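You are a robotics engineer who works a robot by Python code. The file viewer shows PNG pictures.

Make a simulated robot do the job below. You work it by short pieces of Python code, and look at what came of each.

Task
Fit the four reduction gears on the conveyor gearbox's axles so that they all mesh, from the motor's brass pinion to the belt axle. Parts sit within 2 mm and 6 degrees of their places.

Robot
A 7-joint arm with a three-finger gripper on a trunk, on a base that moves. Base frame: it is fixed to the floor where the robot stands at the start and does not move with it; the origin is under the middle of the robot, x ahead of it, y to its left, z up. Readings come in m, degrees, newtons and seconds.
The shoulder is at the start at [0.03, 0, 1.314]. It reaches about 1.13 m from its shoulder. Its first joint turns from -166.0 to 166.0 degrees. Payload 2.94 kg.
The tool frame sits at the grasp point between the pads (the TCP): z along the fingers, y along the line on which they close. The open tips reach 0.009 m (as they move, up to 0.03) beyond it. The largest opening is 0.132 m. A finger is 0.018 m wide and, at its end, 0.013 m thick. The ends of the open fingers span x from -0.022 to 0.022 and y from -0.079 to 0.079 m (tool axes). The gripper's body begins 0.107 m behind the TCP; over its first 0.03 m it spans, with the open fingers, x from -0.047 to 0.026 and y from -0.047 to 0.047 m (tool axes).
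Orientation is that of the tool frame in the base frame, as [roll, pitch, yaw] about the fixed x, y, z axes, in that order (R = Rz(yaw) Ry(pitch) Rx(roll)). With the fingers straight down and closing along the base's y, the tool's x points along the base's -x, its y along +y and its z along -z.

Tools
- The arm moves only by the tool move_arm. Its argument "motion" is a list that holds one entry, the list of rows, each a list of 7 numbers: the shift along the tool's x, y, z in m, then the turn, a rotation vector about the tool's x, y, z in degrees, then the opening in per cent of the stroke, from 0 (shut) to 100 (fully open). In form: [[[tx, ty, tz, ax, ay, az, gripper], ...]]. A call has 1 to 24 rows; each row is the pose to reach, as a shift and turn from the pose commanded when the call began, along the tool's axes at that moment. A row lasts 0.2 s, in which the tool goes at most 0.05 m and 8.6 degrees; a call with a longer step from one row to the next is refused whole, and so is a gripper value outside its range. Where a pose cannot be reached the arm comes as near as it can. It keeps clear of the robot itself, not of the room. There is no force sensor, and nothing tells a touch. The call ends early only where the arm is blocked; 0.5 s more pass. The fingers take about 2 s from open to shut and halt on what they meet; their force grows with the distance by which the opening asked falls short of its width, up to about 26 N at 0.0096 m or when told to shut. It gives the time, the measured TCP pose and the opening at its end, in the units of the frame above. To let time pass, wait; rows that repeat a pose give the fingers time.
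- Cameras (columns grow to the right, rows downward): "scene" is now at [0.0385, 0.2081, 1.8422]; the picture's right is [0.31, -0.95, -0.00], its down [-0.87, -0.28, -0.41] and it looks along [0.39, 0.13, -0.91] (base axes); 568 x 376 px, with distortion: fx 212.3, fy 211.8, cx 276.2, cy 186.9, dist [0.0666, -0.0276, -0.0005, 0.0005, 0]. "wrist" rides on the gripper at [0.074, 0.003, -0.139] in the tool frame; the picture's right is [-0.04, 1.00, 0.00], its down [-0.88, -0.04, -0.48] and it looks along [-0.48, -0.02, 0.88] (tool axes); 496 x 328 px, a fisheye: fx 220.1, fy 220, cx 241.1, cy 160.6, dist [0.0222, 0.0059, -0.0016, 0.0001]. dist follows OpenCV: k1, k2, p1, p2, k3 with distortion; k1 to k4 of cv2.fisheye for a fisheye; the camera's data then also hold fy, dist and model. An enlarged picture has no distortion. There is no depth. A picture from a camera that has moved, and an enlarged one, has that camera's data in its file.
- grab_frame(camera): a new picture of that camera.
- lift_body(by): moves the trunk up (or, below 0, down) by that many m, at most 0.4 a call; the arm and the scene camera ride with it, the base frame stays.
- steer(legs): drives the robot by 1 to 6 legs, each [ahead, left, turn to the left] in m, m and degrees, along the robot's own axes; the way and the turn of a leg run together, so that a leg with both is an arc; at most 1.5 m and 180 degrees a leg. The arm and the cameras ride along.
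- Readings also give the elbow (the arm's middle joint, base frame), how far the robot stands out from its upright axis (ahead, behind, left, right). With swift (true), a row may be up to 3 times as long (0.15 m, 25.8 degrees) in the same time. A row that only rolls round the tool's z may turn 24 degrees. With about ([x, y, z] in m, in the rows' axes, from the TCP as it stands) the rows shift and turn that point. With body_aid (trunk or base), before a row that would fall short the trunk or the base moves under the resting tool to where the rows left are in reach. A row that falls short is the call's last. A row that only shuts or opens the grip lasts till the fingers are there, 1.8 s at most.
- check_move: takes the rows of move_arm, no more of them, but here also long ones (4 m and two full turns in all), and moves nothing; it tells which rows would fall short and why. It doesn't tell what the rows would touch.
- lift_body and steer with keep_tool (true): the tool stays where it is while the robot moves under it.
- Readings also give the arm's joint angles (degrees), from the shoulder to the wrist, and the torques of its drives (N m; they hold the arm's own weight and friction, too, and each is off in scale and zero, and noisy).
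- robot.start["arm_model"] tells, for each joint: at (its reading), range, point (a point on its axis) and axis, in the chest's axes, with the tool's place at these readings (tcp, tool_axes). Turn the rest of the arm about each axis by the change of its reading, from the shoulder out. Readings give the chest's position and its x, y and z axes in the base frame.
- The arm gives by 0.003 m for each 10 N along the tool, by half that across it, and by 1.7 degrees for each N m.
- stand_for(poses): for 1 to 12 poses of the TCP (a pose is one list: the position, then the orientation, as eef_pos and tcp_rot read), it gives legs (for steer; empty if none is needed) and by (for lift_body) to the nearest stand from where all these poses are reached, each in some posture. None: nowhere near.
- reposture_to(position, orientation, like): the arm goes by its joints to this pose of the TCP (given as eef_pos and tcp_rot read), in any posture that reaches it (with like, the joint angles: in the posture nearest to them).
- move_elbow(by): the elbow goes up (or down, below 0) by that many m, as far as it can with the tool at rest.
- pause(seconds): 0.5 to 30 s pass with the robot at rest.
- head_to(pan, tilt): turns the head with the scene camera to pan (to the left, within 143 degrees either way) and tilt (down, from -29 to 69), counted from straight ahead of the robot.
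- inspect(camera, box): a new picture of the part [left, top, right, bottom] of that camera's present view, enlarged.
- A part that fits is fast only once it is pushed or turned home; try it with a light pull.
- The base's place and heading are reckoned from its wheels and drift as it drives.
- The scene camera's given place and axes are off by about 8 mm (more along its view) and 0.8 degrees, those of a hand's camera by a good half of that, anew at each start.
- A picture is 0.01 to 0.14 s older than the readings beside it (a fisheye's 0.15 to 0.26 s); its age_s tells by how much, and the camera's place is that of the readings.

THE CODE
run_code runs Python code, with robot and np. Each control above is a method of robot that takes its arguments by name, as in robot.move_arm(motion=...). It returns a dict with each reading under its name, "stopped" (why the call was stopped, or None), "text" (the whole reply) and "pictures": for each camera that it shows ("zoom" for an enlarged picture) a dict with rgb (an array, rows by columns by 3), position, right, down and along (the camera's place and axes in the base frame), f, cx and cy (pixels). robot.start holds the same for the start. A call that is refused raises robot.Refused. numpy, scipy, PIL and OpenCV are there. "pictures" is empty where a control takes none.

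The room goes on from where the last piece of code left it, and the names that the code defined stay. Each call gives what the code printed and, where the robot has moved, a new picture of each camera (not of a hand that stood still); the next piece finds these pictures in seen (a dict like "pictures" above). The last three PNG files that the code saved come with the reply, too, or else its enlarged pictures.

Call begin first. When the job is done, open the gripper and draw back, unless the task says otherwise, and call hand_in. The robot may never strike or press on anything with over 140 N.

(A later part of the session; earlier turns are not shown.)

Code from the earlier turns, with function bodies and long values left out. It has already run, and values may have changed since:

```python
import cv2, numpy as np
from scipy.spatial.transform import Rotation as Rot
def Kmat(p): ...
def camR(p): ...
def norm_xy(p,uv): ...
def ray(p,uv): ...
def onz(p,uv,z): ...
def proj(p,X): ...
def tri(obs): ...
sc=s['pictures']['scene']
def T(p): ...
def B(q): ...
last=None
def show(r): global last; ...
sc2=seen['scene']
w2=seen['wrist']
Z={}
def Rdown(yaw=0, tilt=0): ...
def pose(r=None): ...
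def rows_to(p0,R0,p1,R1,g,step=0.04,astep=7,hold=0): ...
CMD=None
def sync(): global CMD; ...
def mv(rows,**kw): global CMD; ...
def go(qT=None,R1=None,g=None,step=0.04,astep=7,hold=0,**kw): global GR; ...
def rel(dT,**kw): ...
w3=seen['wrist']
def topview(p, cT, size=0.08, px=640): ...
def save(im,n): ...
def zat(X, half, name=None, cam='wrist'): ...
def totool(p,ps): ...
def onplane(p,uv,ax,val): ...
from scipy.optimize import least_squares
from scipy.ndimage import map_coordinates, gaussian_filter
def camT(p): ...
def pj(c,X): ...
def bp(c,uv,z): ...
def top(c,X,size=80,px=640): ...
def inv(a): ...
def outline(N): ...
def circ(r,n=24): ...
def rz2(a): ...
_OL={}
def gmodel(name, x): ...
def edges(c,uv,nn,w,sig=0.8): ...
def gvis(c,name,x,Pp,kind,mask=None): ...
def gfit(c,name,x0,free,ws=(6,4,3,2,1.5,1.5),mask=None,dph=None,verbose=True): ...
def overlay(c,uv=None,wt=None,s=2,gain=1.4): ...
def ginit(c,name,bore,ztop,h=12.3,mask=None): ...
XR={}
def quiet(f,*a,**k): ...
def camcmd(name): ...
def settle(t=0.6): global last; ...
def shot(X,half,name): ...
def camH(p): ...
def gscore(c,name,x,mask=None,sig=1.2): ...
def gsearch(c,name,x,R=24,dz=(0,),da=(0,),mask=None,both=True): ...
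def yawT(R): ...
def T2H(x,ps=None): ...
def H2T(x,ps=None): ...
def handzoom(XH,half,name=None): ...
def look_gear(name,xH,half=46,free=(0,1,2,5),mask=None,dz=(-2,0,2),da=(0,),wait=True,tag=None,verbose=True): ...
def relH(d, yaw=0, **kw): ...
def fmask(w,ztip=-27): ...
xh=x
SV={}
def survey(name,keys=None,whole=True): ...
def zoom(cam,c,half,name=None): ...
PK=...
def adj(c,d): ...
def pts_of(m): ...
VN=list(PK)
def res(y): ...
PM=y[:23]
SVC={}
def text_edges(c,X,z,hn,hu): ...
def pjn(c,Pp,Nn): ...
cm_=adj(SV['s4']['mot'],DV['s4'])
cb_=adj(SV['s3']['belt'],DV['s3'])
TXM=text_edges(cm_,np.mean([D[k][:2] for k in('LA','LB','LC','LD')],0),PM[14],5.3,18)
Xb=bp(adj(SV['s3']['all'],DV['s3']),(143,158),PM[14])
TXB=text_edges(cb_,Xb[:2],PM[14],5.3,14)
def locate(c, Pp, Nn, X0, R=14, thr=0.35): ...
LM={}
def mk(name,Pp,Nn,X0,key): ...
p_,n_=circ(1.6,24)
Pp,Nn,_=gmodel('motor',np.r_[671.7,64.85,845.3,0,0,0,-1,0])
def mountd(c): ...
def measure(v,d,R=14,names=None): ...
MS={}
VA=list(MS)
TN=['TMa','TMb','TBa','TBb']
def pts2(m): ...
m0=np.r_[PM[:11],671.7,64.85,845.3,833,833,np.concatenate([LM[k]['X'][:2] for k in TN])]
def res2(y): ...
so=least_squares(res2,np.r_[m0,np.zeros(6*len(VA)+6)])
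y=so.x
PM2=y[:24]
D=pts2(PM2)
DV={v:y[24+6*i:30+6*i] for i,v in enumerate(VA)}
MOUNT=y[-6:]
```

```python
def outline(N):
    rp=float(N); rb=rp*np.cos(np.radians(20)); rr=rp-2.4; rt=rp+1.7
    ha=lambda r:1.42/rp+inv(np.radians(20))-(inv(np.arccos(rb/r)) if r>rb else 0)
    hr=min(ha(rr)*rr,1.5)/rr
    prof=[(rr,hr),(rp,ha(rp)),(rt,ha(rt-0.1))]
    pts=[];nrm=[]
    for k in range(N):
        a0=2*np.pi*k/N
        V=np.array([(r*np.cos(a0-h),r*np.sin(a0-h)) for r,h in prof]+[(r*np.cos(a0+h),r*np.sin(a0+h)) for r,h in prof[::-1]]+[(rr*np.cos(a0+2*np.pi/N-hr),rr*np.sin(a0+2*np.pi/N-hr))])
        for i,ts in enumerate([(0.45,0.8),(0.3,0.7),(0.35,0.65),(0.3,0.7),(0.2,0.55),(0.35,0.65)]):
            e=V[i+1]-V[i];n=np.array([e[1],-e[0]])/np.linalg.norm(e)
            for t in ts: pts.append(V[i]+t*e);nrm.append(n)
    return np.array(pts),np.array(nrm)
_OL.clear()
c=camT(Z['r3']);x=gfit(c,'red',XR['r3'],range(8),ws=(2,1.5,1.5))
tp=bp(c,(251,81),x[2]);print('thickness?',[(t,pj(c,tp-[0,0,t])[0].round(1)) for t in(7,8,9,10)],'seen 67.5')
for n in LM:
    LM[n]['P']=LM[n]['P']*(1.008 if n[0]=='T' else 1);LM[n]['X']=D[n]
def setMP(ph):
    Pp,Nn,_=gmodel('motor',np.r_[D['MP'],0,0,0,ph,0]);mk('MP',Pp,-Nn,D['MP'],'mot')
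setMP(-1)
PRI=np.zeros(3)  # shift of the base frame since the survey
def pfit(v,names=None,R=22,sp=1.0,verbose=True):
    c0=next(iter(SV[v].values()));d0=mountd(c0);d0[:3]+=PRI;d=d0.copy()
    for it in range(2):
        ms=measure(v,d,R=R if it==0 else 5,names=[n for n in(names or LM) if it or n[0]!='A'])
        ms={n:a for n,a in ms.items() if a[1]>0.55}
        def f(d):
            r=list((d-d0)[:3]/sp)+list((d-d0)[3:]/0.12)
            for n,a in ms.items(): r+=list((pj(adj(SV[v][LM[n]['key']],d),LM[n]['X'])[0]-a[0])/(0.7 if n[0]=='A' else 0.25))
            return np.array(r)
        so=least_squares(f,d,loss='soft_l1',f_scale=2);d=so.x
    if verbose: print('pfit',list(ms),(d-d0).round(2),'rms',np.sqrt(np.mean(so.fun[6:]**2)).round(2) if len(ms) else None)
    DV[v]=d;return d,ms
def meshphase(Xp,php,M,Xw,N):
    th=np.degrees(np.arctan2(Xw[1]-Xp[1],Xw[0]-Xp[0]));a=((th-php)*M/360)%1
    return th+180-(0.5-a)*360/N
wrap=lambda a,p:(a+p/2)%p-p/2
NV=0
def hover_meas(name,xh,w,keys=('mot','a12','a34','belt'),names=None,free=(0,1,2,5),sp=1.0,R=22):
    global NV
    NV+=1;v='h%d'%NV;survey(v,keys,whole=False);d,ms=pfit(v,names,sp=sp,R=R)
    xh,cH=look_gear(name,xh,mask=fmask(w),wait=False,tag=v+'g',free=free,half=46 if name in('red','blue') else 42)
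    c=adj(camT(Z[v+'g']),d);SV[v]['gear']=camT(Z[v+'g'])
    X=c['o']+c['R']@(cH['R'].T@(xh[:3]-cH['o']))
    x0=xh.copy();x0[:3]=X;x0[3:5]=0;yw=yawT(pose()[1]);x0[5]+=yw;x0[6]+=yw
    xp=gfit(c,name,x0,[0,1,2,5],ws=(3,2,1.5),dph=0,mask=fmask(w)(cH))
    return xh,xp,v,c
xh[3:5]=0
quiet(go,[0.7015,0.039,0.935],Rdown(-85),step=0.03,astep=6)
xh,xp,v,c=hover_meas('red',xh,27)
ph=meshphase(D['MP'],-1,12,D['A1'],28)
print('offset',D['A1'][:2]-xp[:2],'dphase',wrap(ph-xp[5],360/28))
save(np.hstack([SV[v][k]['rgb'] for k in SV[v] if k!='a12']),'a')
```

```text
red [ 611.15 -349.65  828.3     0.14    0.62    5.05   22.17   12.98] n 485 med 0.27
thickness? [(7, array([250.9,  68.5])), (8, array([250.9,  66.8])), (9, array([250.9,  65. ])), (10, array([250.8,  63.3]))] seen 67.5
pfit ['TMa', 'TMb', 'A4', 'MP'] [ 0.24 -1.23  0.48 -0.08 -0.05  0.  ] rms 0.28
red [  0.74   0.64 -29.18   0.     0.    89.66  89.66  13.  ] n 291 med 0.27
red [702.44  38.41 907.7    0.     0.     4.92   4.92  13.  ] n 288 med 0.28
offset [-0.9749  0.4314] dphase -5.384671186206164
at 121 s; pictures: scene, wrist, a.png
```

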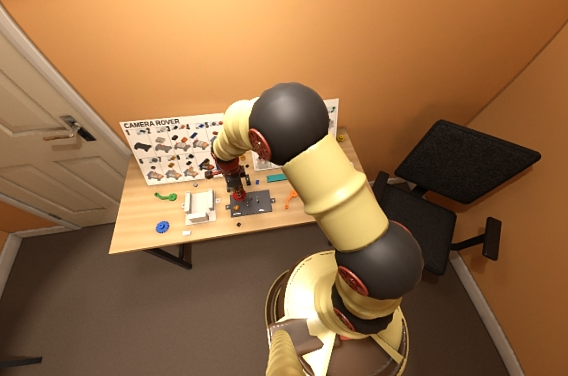

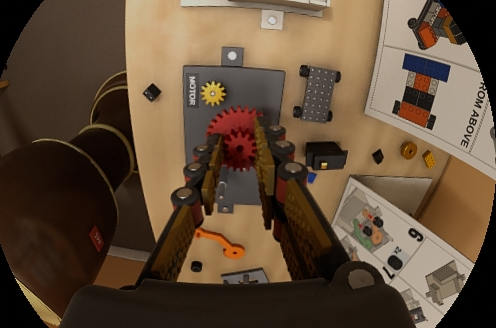

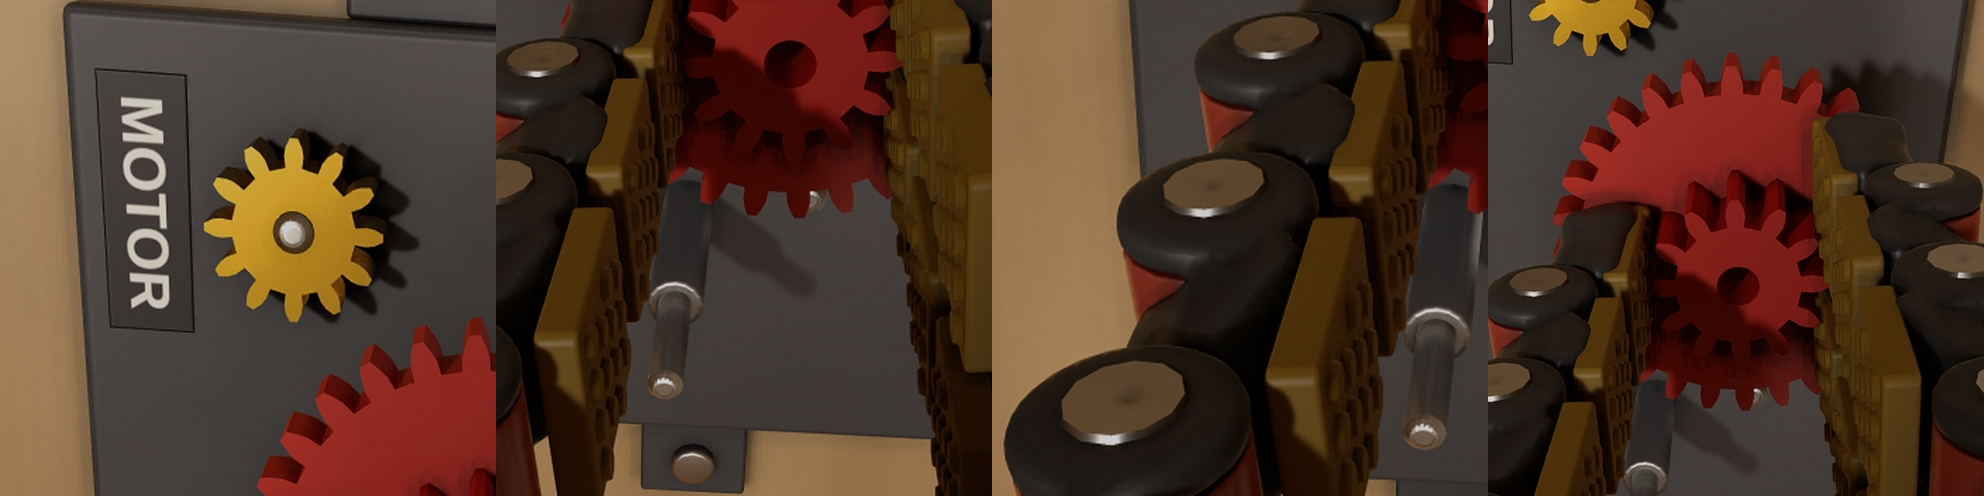

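```python
def corr(xp,tgt,dphi=0,dz=0,step=0.008,**kw):
    # move the gear centre to tgt (plate mm), turn it about its own axis
    p0=T(CMD[0])*1000;off=H2T(xh,CMD)[:3]-p0
    o2=np.r_[rz2(dphi)@off[:2],off[2]]
    p1=p0+np.r_[np.array(tgt[:2])-xp[:2],dz]+off-o2
    return quiet(go,p1/1000,Rot.from_euler('z',dphi,degrees=True)*CMD[1],step=step,astep=3,**kw)
corr(xp,D['A1'],wrap(ph-xp[5],360/28)+360/28,-20)
xh,xp,v,c=hover_meas('red',xh,27,keys=('mot','a34'))
print('offset',D['A1'][:2]-xp[:2],'dphase',wrap(ph-xp[5],360/28))
corr(xp,D['A1'],wrap(ph-xp[5],360/28),867.5-xp[2])
xh,xp,v,c=hover_meas('red',xh,27,keys=('mot','a34'))
print('offset',D['A1'][:2]-xp[:2],'dphase',wrap(ph-xp[5],360/28))
sz=zat(B(D['C1']/1000+[0,0,0.02]),25,cam='scene')
save(np.hstack([SV[v][k]['rgb'] for k in SV[v]]),'a');save(sz['rgb'],'b')
```

```text
pfit ['TMa', 'TMb', 'A3', 'MP'] [-0.27 -0.67 -1.17  0.01 -0.   -0.  ] rms 0.29
red [  0.73   0.65 -29.16   0.     0.    89.67  89.67  13.  ] n 290 med 0.27
red [701.87  38.91 887.17   0.     0.    12.25  12.25  13.  ] n 289 med 0.27
offset [-0.4114 -0.0686] dphase 0.14002141506730403
pfit ['TMa', 'TMb', 'A3', 'MP'] [-0.46  0.4   0.02  0.03  0.03  0.01] rms 0.17
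red [  0.73   0.65 -29.15   0.     0.    89.66  89.66  13.  ] n 287 med 0.25
red [701.2   39.17 867.73   0.     0.    12.25  12.25  13.  ] n 286 med 0.26
offset [ 0.2618 -0.3237] dphase 0.14412464767101518
at 124 s; pictures: scene, wrist, a.png, b.png
```

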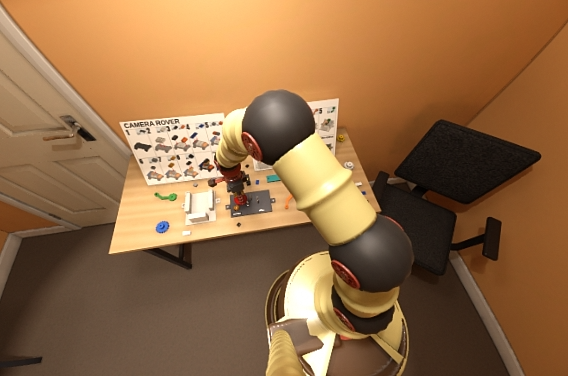

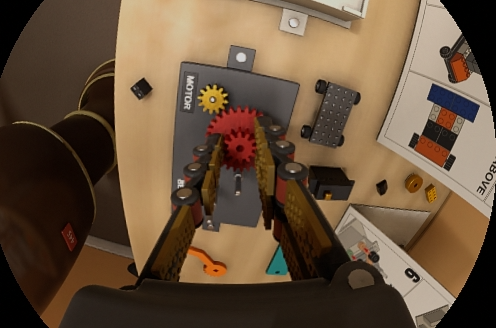

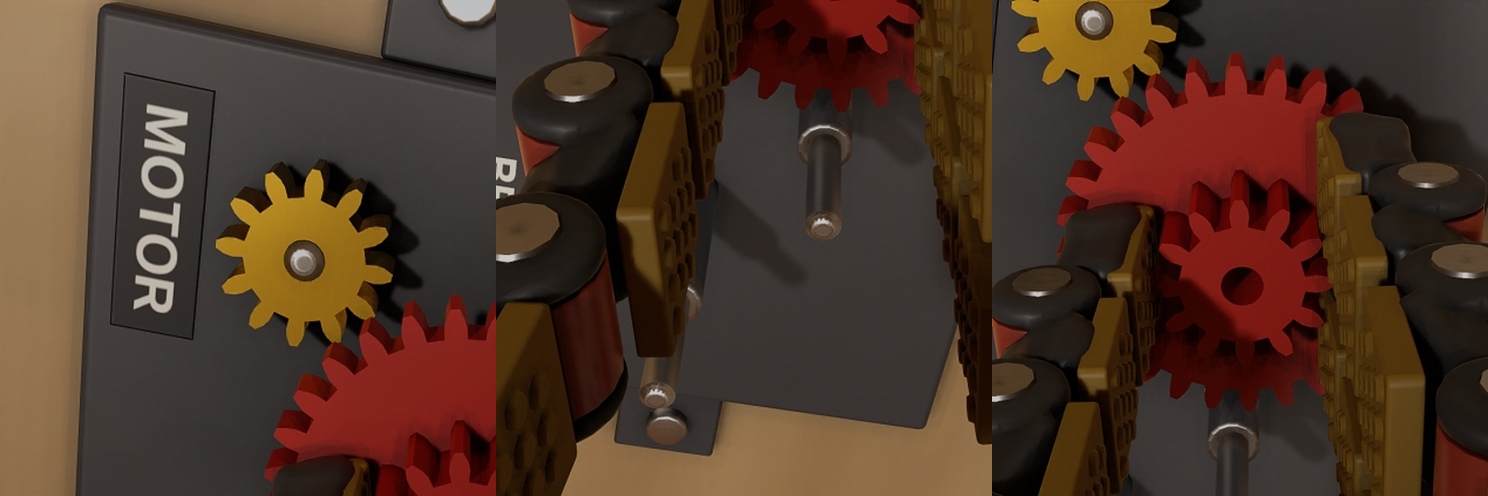

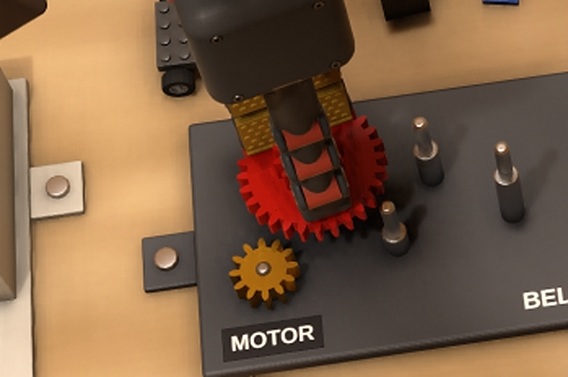

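```python
def descend(name,tgt,ph,N,zs,w,keys,names=None,gain=0.7):
    global xh,xp,v,c
    for z in zs:
        xh0=xh.copy()
        t=xp[:2]+gain*(np.array(tgt[:2])-xp[:2])
        corr(xp,t,gain*wrap(ph-xp[5],360/N),z-xp[2],step=0.002)
        xh,xp,v,c=quiet(hover_meas,name,xh,w,keys=keys,names=names)
        print('z %.1f got %.2f'%(z,xp[2]),'off',(np.array(tgt[:2])-xp[:2]).round(2),'dph %.2f'%wrap(ph-xp[5],360/N),'inhand',xh[[0,1,2,5]].round(2),'tq',last['joint torques'][1:4],'cmdz',round(CMD[0][2]*1000,2))
        if xp[2]-z>0.9 or np.abs(xh[:3]-xh0[:3]).max()>0.6: print('halt');return False
    return True
descend('red',D['A1'],ph,28,[865,863,861,858,855,852],27,('mot','a34'))
save(np.hstack([SV[v][k]['rgb'] for k in SV[v]]),'a')
```

```text
z 865.0 got 864.29 off [-0.34 -0.28] dph -0.39 inhand [  0.73   0.65 -29.15  89.66] tq [-28.34, -20.5, -9.12] cmdz 892.61
z 863.0 got 863.66 off [-0.12  0.22] dph 0.09 inhand [  0.73   0.65 -29.15  89.67] tq [-27.68, -20.24, -8.34] cmdz 891.32
z 861.0 got 860.50 off [0.08 0.06] dph 0.13 inhand [  0.73   0.66 -29.13  89.66] tq [-28.21, -19.3, -7.16] cmdz 888.66
z 858.0 got 858.13 off [-0.   -0.15] dph 0.07 inhand [  0.73   0.66 -29.14  89.67] tq [-28.47, -20.85, -8.93] cmdz 886.16
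z 855.0 got 854.91 off [-0.01 -0.1 ] dph 0.11 inhand [  0.71   0.65 -29.1   89.67] tq [-29.6, -21.2, -8.79] cmdz 883.03
z 852.0 got 851.97 off [ 0.03 -0.03] dph 0.12 inhand [  0.73   0.65 -29.12  89.66] tq [-27.89, -20.36, -9.26] cmdz 880.12
at 132 s; pictures: scene, wrist, a.png
```

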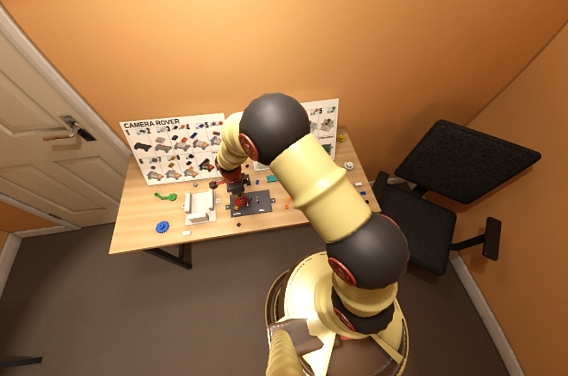

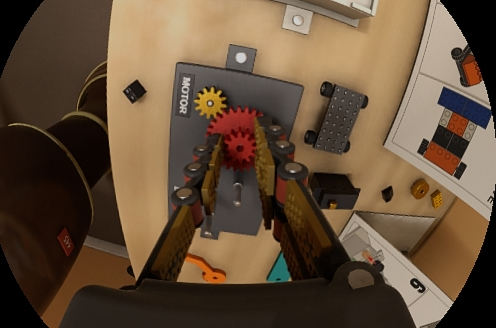

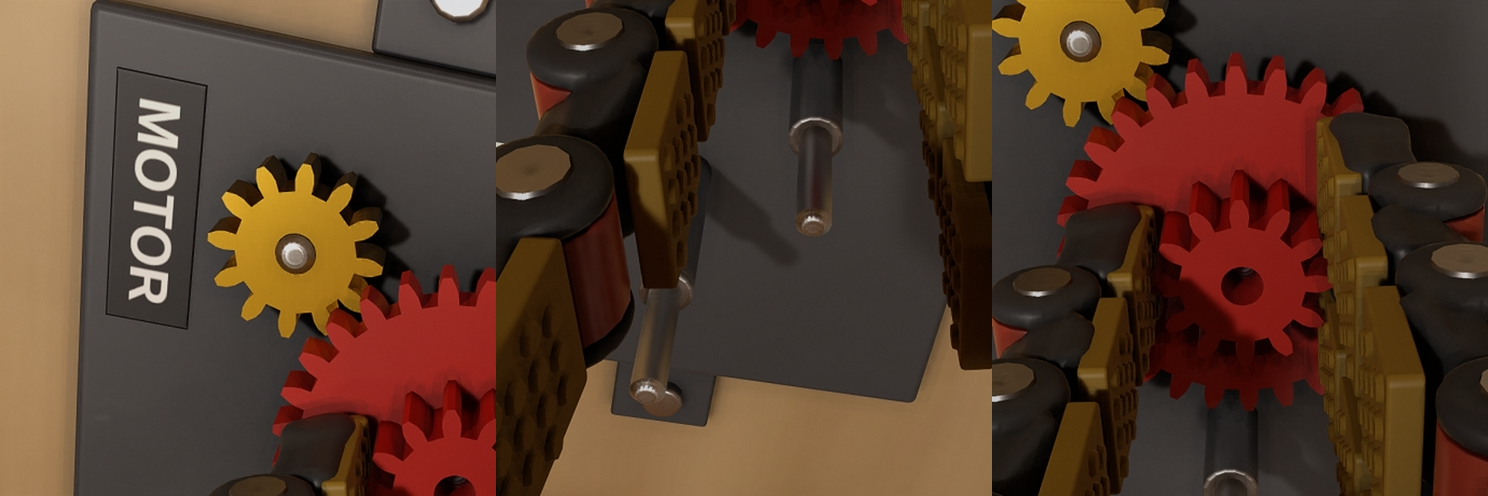

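```python
descend('red',D['A1'],ph,28,[850,848,845,842,840.5,839.3],27,('mot','a34'),gain=0.4)
save(np.hstack([SV[v][k]['rgb'] for k in SV[v]]),'a')
```

```text
z 850.0 got 849.95 off [-0.01 -0.01] dph -0.42 inhand [  0.72   0.65 -29.1   89.66] tq [-28.76, -20.67, -8.02] cmdz 878.15
z 848.0 got 847.99 off [-0.03  0.  ] dph -0.45 inhand [  0.71   0.65 -29.09  89.65] tq [-29.1, -20.61, -9.1] cmdz 876.2
z 845.0 got 845.16 off [-0.07  0.02] dph 0.09 inhand [  0.7    0.65 -29.06  89.65] tq [-29.37, -20.01, -8.68] cmdz 873.21
z 842.0 got 841.74 off [0.05 0.07] dph 0.06 inhand [  0.69   0.66 -29.03  89.66] tq [-28.29, -20.05, -8.76] cmdz 870.05
z 840.5 got 840.44 off [0.06 0.12] dph 0.05 inhand [  0.7    0.65 -29.05  89.66] tq [-27.85, -20.54, -8.16] cmdz 868.82
z 839.3 got 840.40 off [0.06 0.12] dph 0.05 inhand [  0.7    0.65 -29.06  89.66] tq [-28.35, -19.89, -7.47] cmdz 867.68
halt
at 138 s; pictures: scene, wrist, a.png
```

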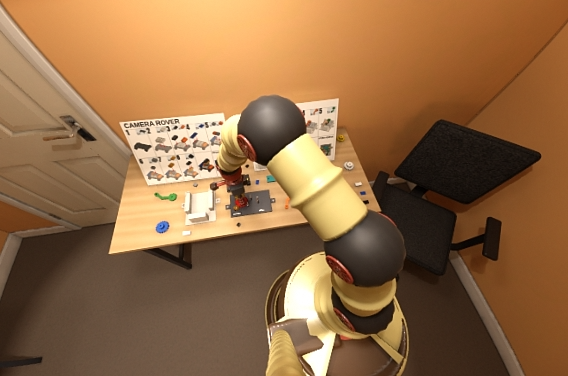

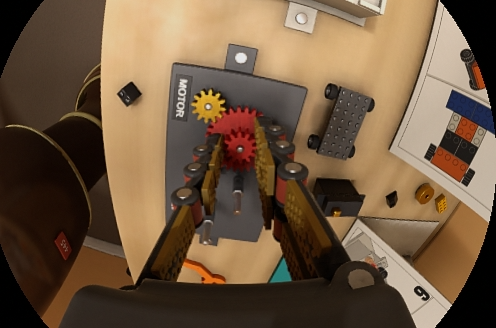

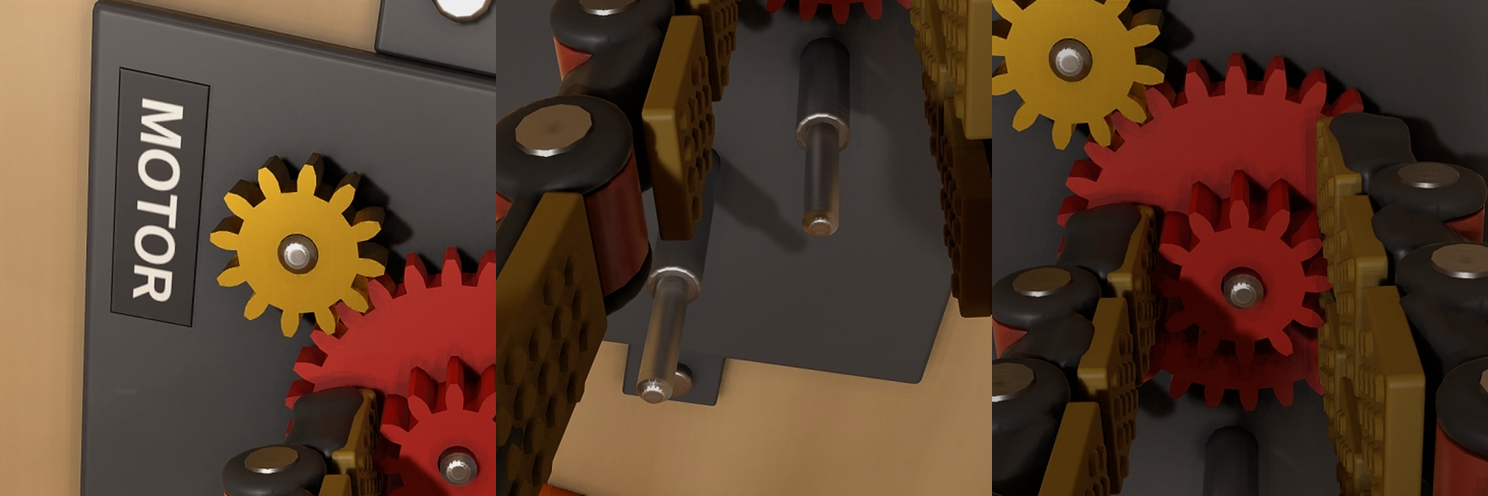

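```python
quiet(rel,[0,0,-0.0015]);xh,xp,v,c=hover_meas('red',xh,27,keys=('mot','a34'))
quiet(rel,[0,0,0.0025])
r=mv([[0,0,0,0,0,0,28]]*3);GR=28
quiet(rel,[0,0,0.02],step=0.005);quiet(rel,[0,0,0.04],step=0.02)
quiet(go,[0.69,-0.01,0.93],g=60)
o=survey('k1');d,ms=pfit('k1',['TMa','TMb','TBa','TBb','MP','A2','A3','A4'])
c=adj(camT(zat(B(D['C1']/1000+[0,0,0.01]),44)),d)
XRED=gfit(c,'red',gsearch(c,'red',xp,R=8),range(6),ws=(3,2,1.5,1.5),dph=0)
xm=gfit(adj(o['mot'],d),'motor',np.r_[D['MP'],0,0,0,-1,0],[0,1,2,6],ws=(3,2,1.5))
save(overlay(c),'a')
```

```text
pfit ['TMa', 'TMb', 'MP'] [ 0.27 -0.91  0.44 -0.02 -0.03 -0.04] rms 0.2
red [  0.69   0.64 -29.03   0.     0.    89.65  89.65  13.  ] n 280 med 0.28
red [701.41  38.74 840.4    0.     0.    12.33  12.33  13.  ] n 272 med 0.36
t 141.3 stop None pos [0.5906, 0.3772, 0.8712] T [0.6997 0.0387 0.8712] rot [-179.9, -0.3, 131.8] w 0.0366
   meas-cmd mm (T) [-0.2497 -0.2493  2.5242] deg [ 0.1567  0.2747 -0.1073]
pfit ['TMa', 'TMb', 'TBa', 'TBb', 'A2', 'A3', 'MP'] [ 0.23 -0.87  0.03 -0.05 -0.03 -0.03] rms 0.25
red [701.48  38.8  840.92  -0.06   0.22  12.25  12.25  13.  ] n 494 med 0.27
motor [671.47  65.04 842.86   0.     0.     0.    -0.98   0.  ] n 144 med 0.32
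at 145 s; pictures: scene, wrist, a.png
```

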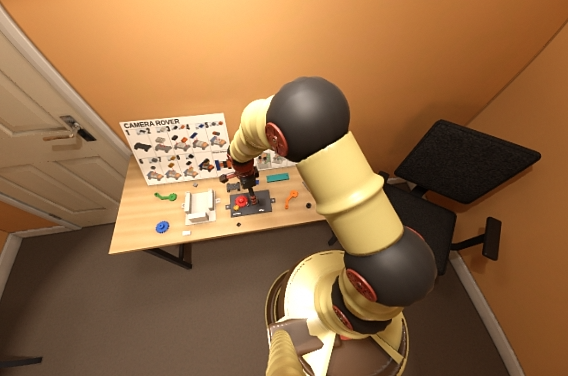

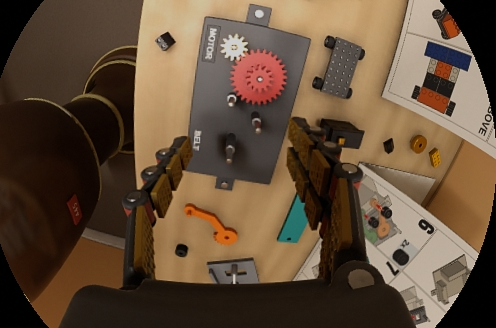

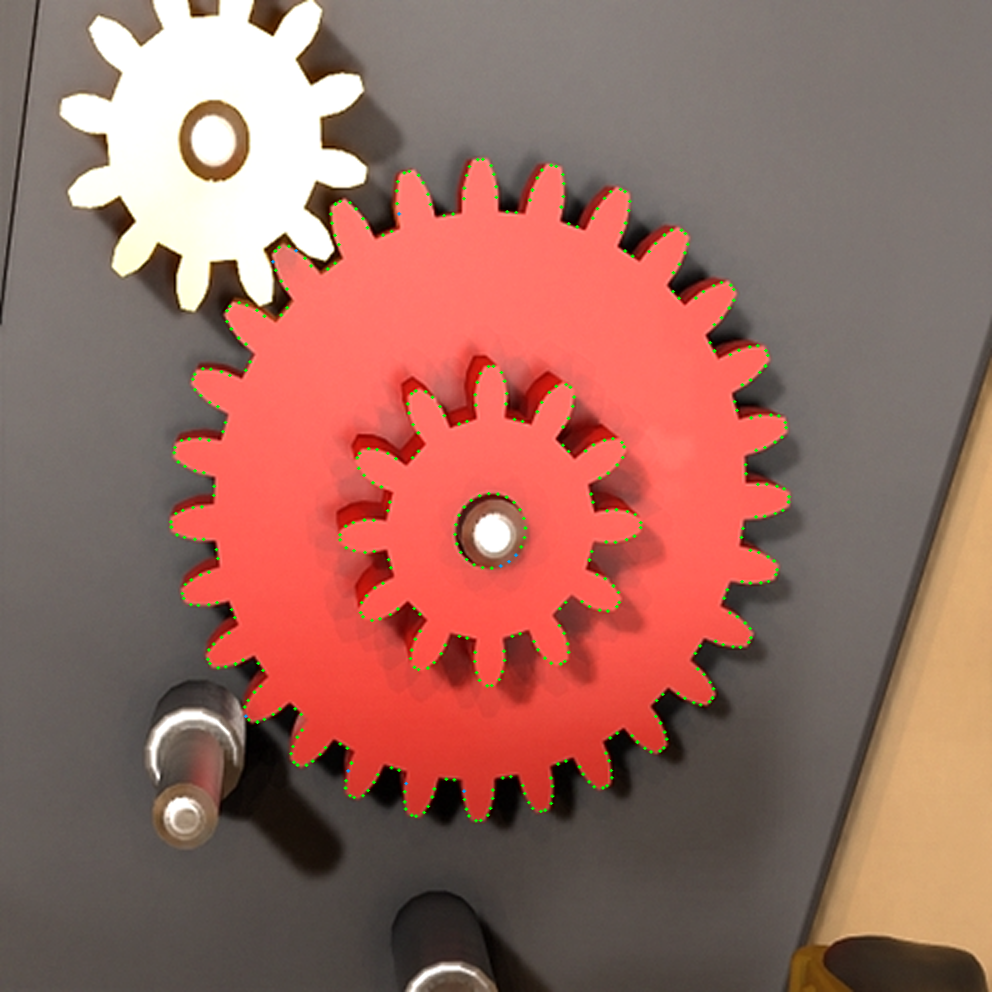

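```python
quiet(rel,[0,0,0.07])
quiet(go,[0.68,-0.3,1.02],Rdown(-20))
quiet(go,[0.74,-0.56,1.02],Rdown(0),g=45);settle()
w5=robot.grab_frame(camera='wrist')['pictures']['wrist'];sc5=robot.grab_frame(camera='scene')['pictures']['scene']
X,e=tri([(sc,(365,71.5)),(sc2,(331,120)),(sc5,(338,99))]);print('sign top right',T(X),e)
X,e=tri([(w2,(262,174)),(w3,(188,200)),(sc,(358,130))]);print('sign bottom right',T(X),e)
print('table back corner',T(onz(Z['yel0'],(146,353),0.821)),T(onz(Z['yel1'],(197,328),0.821)),'foot',T(onz(Z['yel0'],(421,319),0.821)))
print(last['joint angles'],last['elbow'])
for q in ([0.8115,-0.5244,0.857],[0.9963,-0.5414,0.857],[0.9963,-0.5414,0.95],[0.635,0.375,0.857]):
    print(q,robot.stand_for(poses=[list(map(float,np.r_[B(q),Rdown().as_euler('xyz',degrees=True)]))])['text'])
save(cv2.resize(w5['rgb'],None,fx=2.5,fy=2.5,interpolation=cv2.INTER_CUBIC),'a')
```

```text
sign top right [ 1.0365 -0.4868  1.0644] [0.002041939447389232, 0.002441855312279578, 0.003338219599495439]
sign bottom right [ 0.8514 -0.4634  0.8359] [0.002546392669322947, 0.0034663760894583714, 0.0024561464160751775]
table back corner [ 1.0701 -0.5931  0.821 ] [ 1.069  -0.5924  0.821 ] foot [ 1.0532 -0.4646  0.821 ]
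[32.9, 18.0, 27.4, 86.1, 0.5, 48.4, -33.0] [0.5804, -0.1056, 1.5329]
[0.8115, -0.5244, 0.857] legs: []
by: 0.0
[0.9963, -0.5414, 0.857] legs: [[0.15, 0.0, 0.0]]
by: 0.0
[0.9963, -0.5414, 0.95] legs: [[0.15, 0.0, 0.0]]
by: 0.0
[0.635, 0.375, 0.857] legs: [[0.0, 0.075, 0.0]]
by: 0.0
at 152 s; pictures: scene, wrist, a.png
```

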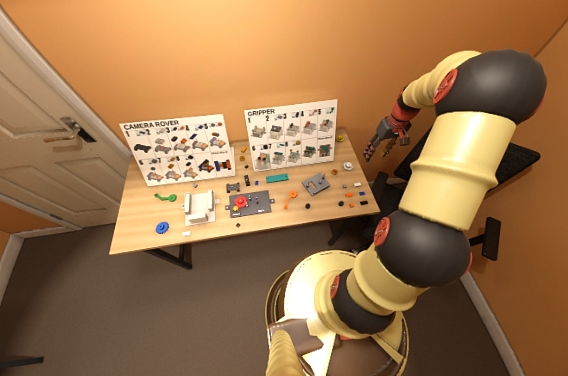

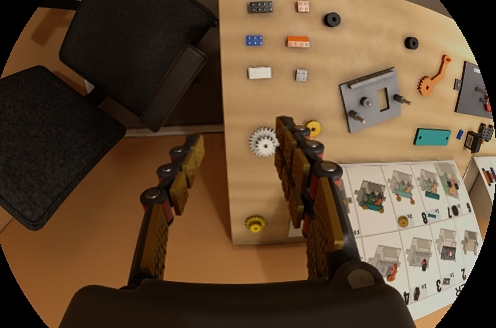

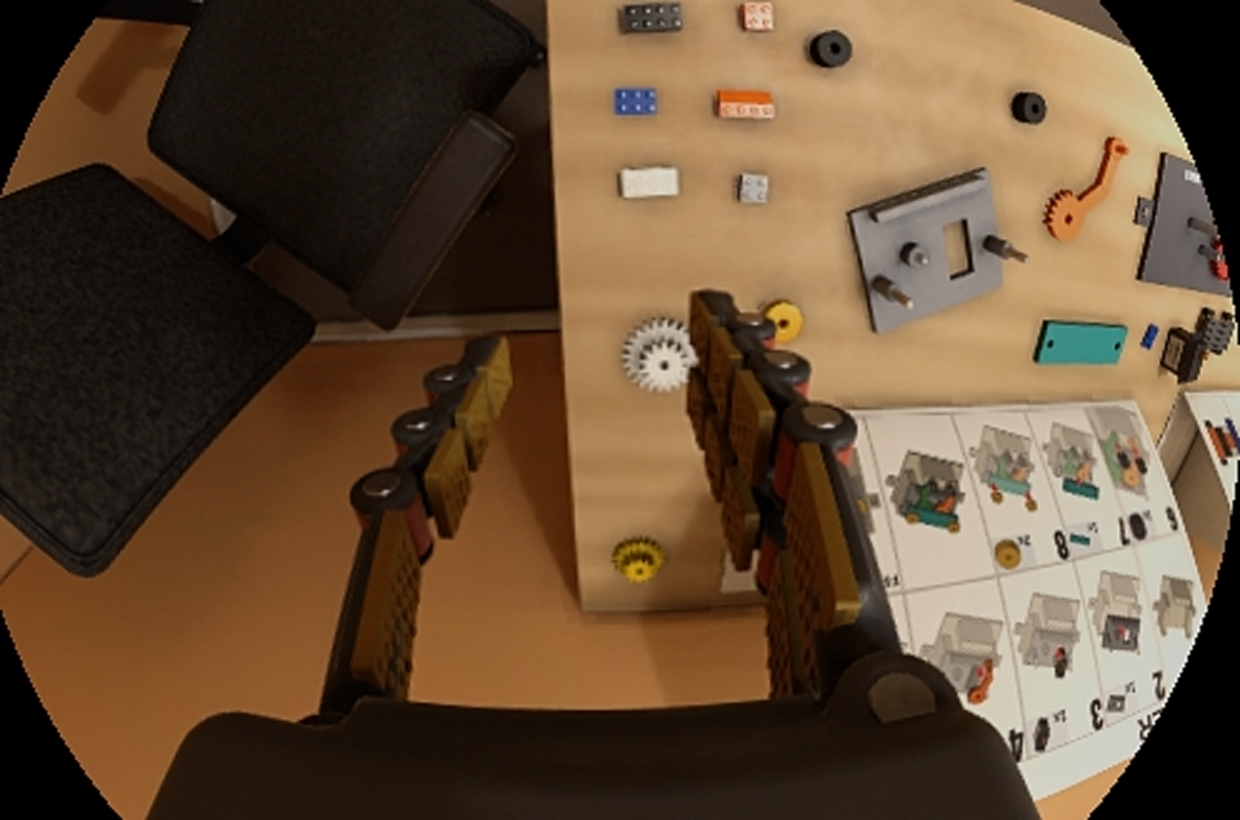

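```python
quiet(go,[0.8115,-0.5244,0.93],Rdown(0),g=45,step=0.03);settle()
c=camT(zat(B([0.8115,-0.5244,0.833]),34))
x=np.r_[811.5,-524.4,829.2,0,0,0,0,13.]
x=gsearch(c,'white',x,R=26,da=np.arange(0,180,2.1429/2))
xw=gfit(c,'white',x,[0,1,2,5,6],ws=(4,3,2,1.5));gfit(c,'white',xw,range(8),ws=(2,1.5))
save(overlay(c,gain=1.1),'a');print(last['joint angles'])
```

```text
white [ 814.16 -524.83  829.27    0.      0.     25.84   25.85   13.  ] n 473 med 0.36
white [ 814.05 -524.81  829.53    0.24    0.44   25.87   25.86   12.92] n 473 med 0.31
[26.6, 29.9, 28.5, 77.8, 0.6, 43.8, -26.8]
at 155 s; pictures: scene, wrist, a.png
```

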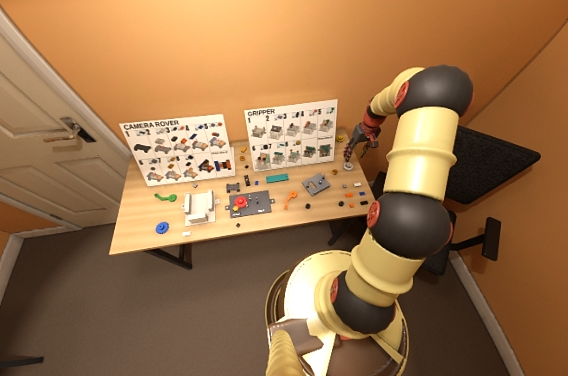

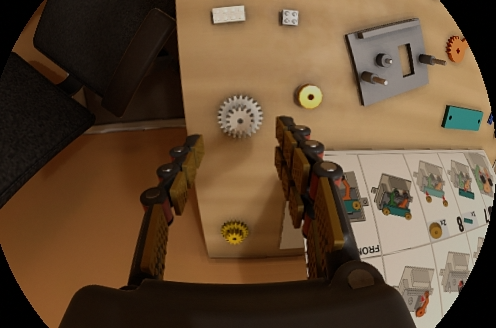

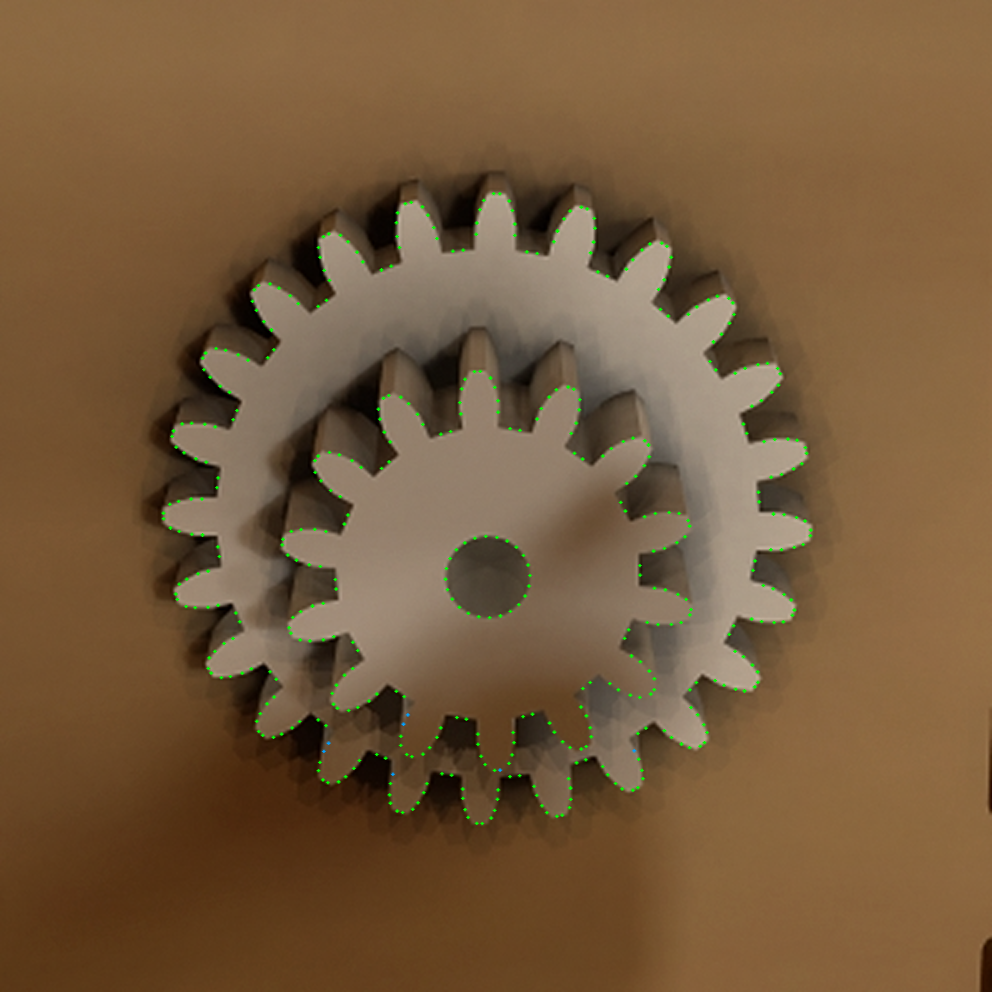

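```python
GT=np.array([0.8,0.65,-29.4])
def approach(name,xT,yaw,g,w,hs=(-58,-44,-33,-29.6),half=42):
    quiet(go,np.r_[xT[:2]/1000,T(CMD[0])[2]],Rdown(yaw),g=g,step=0.02,hold=3);settle()
    x=T2H(xT)
    for z in hs:
        x,c=look_gear(name,x,half=half,mask=fmask(w),verbose=False)
        d=x[:3]-np.r_[GT[:2],z];print('seen',x[[0,1,2,5]].round(2),'move',d.round(2))
        quiet(relH,d,step=0.006);x[:3]-=d
    x,c=look_gear(name,x,half=half,mask=fmask(w))
    return x,c
xw[5]=xw[6]=25.85
x,c=approach('white',xw,-12.72,32,42)
save(overlay(c,gain=1.1),'a')
```

```text
seen [  -0.38    0.91 -100.87   38.66] move [ -1.18   0.26 -42.87]
seen [  1.17   0.78 -57.75  38.63] move [  0.37   0.13 -13.75]
seen [  0.7    0.9  -43.68  38.64] move [ -0.1    0.25 -10.68]
seen [  0.35   0.16 -33.47  38.63] move [-0.45 -0.49 -3.87]
white [  1.26   0.84 -29.77   0.     0.    38.64  38.64  13.  ] n 352 med 0.28
at 165 s; pictures: scene, wrist, a.png
```

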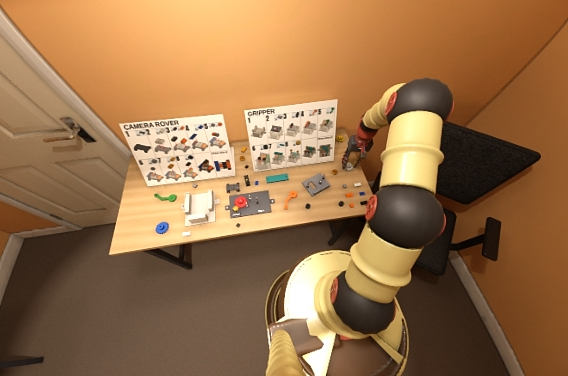

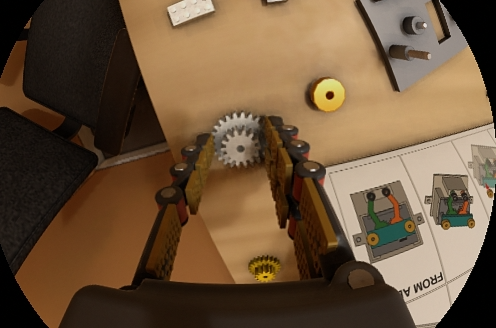

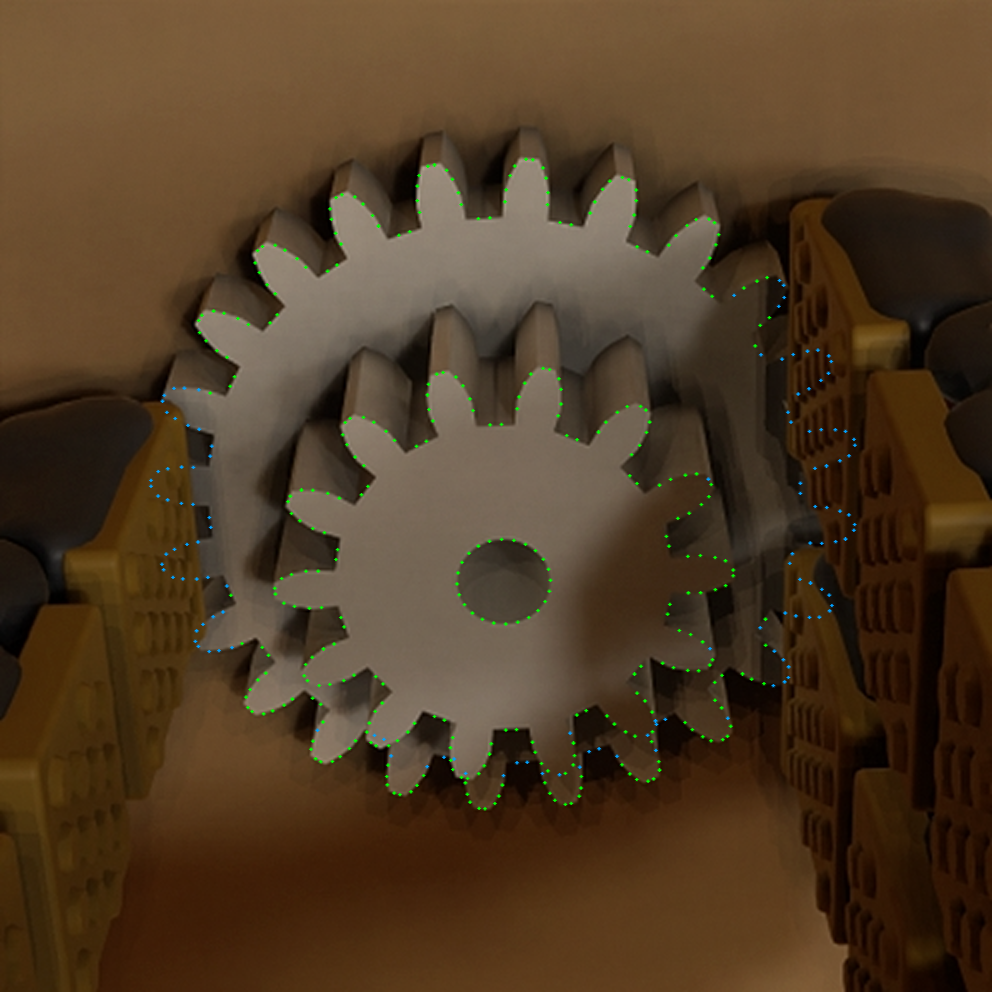

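```python
r=mv([[0,0,0,0,0,0,26]]);r=mv([[0,0,0,0,0,0,13]]*4);GR=13
x,c=look_gear('white',x,mask=fmask(31),half=42,free=range(6))
quiet(rel,[0,0,0.02],step=0.007)
x,c=look_gear('white',x,mask=fmask(31),half=42,free=range(6));xh=x;print(last['gripper_width'])
save(overlay(c,gain=1.1),'a')
```

```text
t 165.6 stop None pos [0.9655, -0.0579, 0.8593] T [ 0.8127 -0.5244  0.8593] rot [179.9, 0.2, -163.5] w 0.0341
   meas-cmd mm (T) [-0.1302 -0.0212  0.4654] deg [ 0.1529 -0.1631 -0.1798]
t 166.9 stop None pos [0.9659, -0.0585, 0.8593] T [ 0.8128 -0.5251  0.8593] rot [179.8, 0.1, -163.5] w 0.0298
   meas-cmd mm (T) [-0.0762 -0.7403  0.4654] deg [ 0.2202 -0.0387 -0.1798]
white [  0.88   0.51 -29.76  -0.04   0.47  38.54  38.54  13.  ] n 273 med 0.31
white [  0.92   0.49 -29.87  -0.05   0.49  38.52  38.52  13.  ] n 277 med 0.29
0.0298
at 169 s; pictures: scene, wrist, a.png
```

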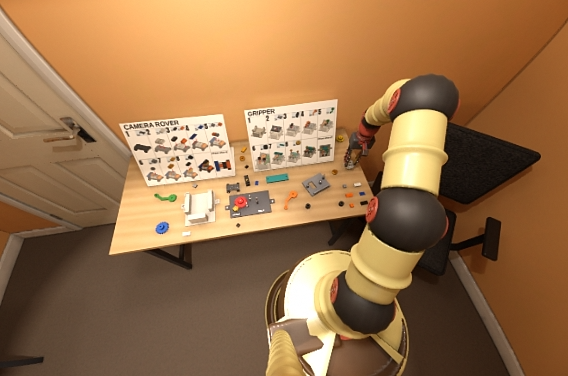

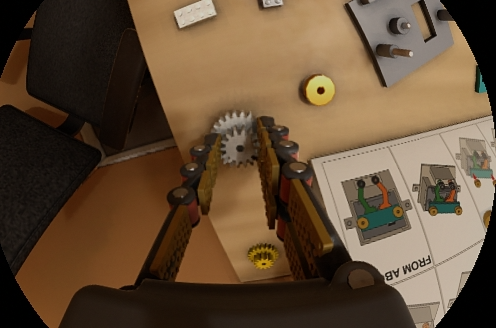

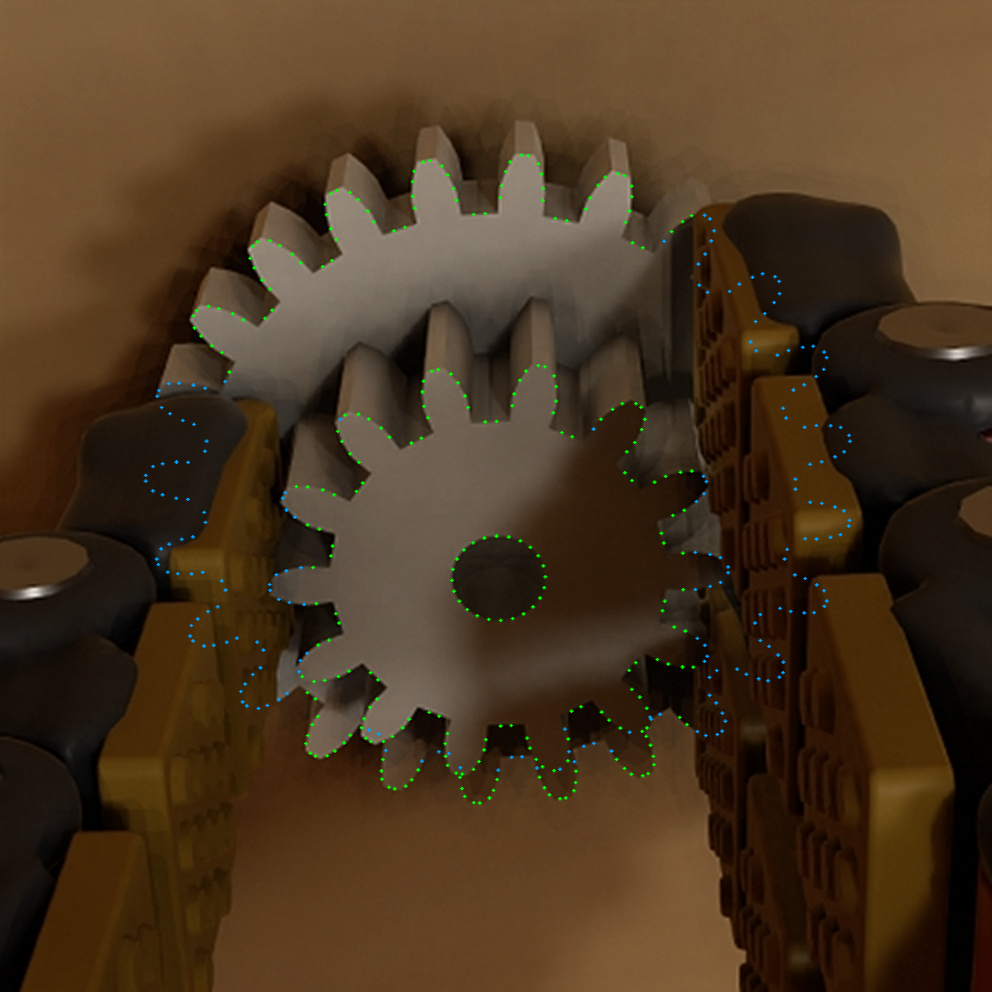

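```python
quiet(go,[0.79,-0.525,0.95],step=0.025)
quiet(go,[0.68,-0.45,0.96],step=0.03)
quiet(go,[0.678,0.012,0.96],Rdown(98),step=0.03,astep=5)
quiet(go,[0.678,0.012,0.937],step=0.02);print(last['joint angles'])
xh[3:5]=0
xh,xp,v,c=hover_meas('white',xh,31)
ph=meshphase(D['A1'],XRED[5],12,D['A2'],24)
print('offset',D['A2'][:2]-xp[:2],'dphase',wrap(ph-xp[5],15))
save(np.hstack([SV[v][k]['rgb'] for k in SV[v] if k!='a12']),'a')
```

```text
[-29.3, 12.2, 36.2, 98.0, 0.1, 33.3, -68.7]
pfit ['TBa', 'TBb', 'A3', 'A4'] [-0.32 -0.16  1.07 -0.09  0.11  0.04] rms 0.34
white [  1.08   0.48 -30.18   0.     0.    38.53  38.53  13.  ] n 265 med 0.4
white [677.98  12.16 907.81   0.     0.   136.81 136.81  13.  ] n 266 med 0.37
offset [-0.0181 -0.4194] dphase -1.8408272546133446
at 180 s; pictures: scene, wrist, a.png
```

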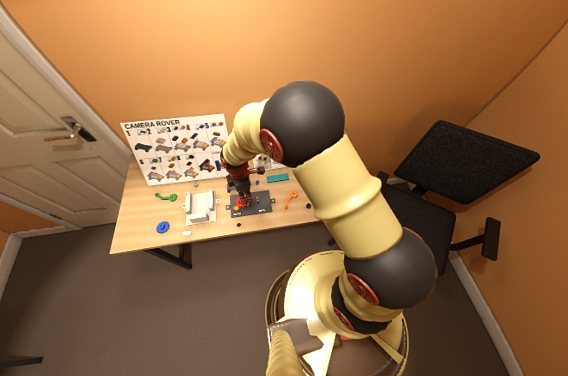

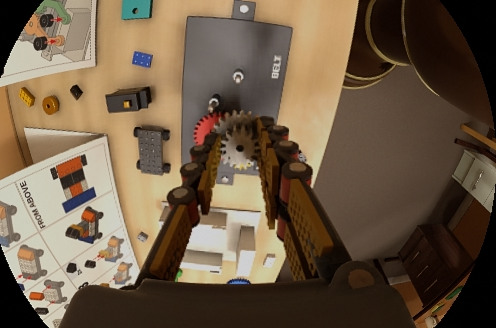

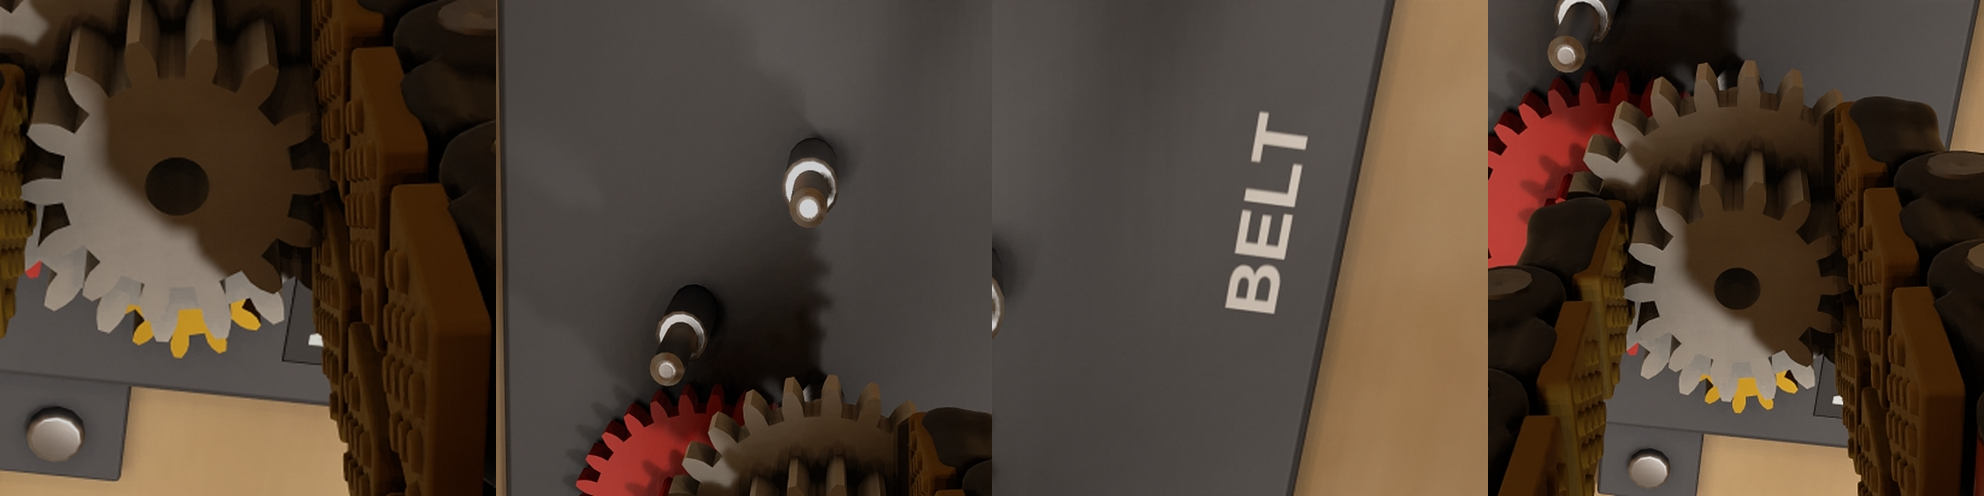

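```python
KW=('mot','a34','belt')
corr(xp,D['A2'],wrap(ph-xp[5],15),-18)
xh,xp,v,c=hover_meas('white',xh,31,keys=KW);print('offset',D['A2'][:2]-xp[:2],'dphase',wrap(ph-xp[5],15))
ok=descend('white',D['A2'],ph,24,[881,878,876,874,872,869,866,863],31,KW)
save(np.hstack([SV[v][k]['rgb'] for k in SV[v]]),'a')
```

```text
pfit ['TBa', 'TBb', 'A3', 'A4', 'MP'] [-0.36  0.01 -0.09 -0.07  0.09  0.  ] rms 0.27
white [  1.08   0.49 -30.15   0.     0.    38.53  38.53  13.  ] n 262 med 0.42
white [677.55  11.92 889.65   0.     0.   134.98 134.98  13.  ] n 261 med 0.4
offset [ 0.4066 -0.1805] dphase -0.012397822884793186
z 881.0 got 881.31 off [ 0.34 -0.33] dph 0.01 inhand [  1.07   0.48 -30.15  38.53] tq [-26.77, -19.58, -9.53] cmdz 910.35
z 878.0 got 877.88 off [-0.19 -0.5 ] dph -0.06 inhand [  1.06   0.48 -30.13  38.55] tq [-26.12, -20.23, -8.87] cmdz 907.04
z 876.0 got 875.96 off [0.1  0.36] dph -0.00 inhand [  1.06   0.47 -30.12  38.52] tq [-26.45, -19.72, -8.49] cmdz 905.16
z 874.0 got 873.79 off [-0.43 -0.27] dph -0.05 inhand [  1.07   0.48 -30.16  38.54] tq [-26.92, -19.57, -9.11] cmdz 903.2
z 872.0 got 872.02 off [-0.19 -0.  ] dph -0.01 inhand [  1.06   0.47 -30.12  38.52] tq [-27.43, -19.62, -8.33] cmdz 901.42
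z 869.0 got 868.79 off [ 0.07 -0.17] dph -0.02 inhand [  1.07   0.47 -30.15  38.54] tq [-26.7, -20.53, -8.77] cmdz 898.4
z 866.0 got 866.74 off [ 0.08 -0.33] dph -0.06 inhand [  1.09   0.47 -30.2   38.55] tq [-26.06, -19.48, -8.48] cmdz 895.6
z 863.0 got 862.08 off [ 0.05 -0.12] dph -0.01 inhand [  1.07   0.47 -30.15  38.54] tq [-27.32, -19.46, -7.95] cmdz 891.87
at 192 s; pictures: scene, wrist, a.png
```

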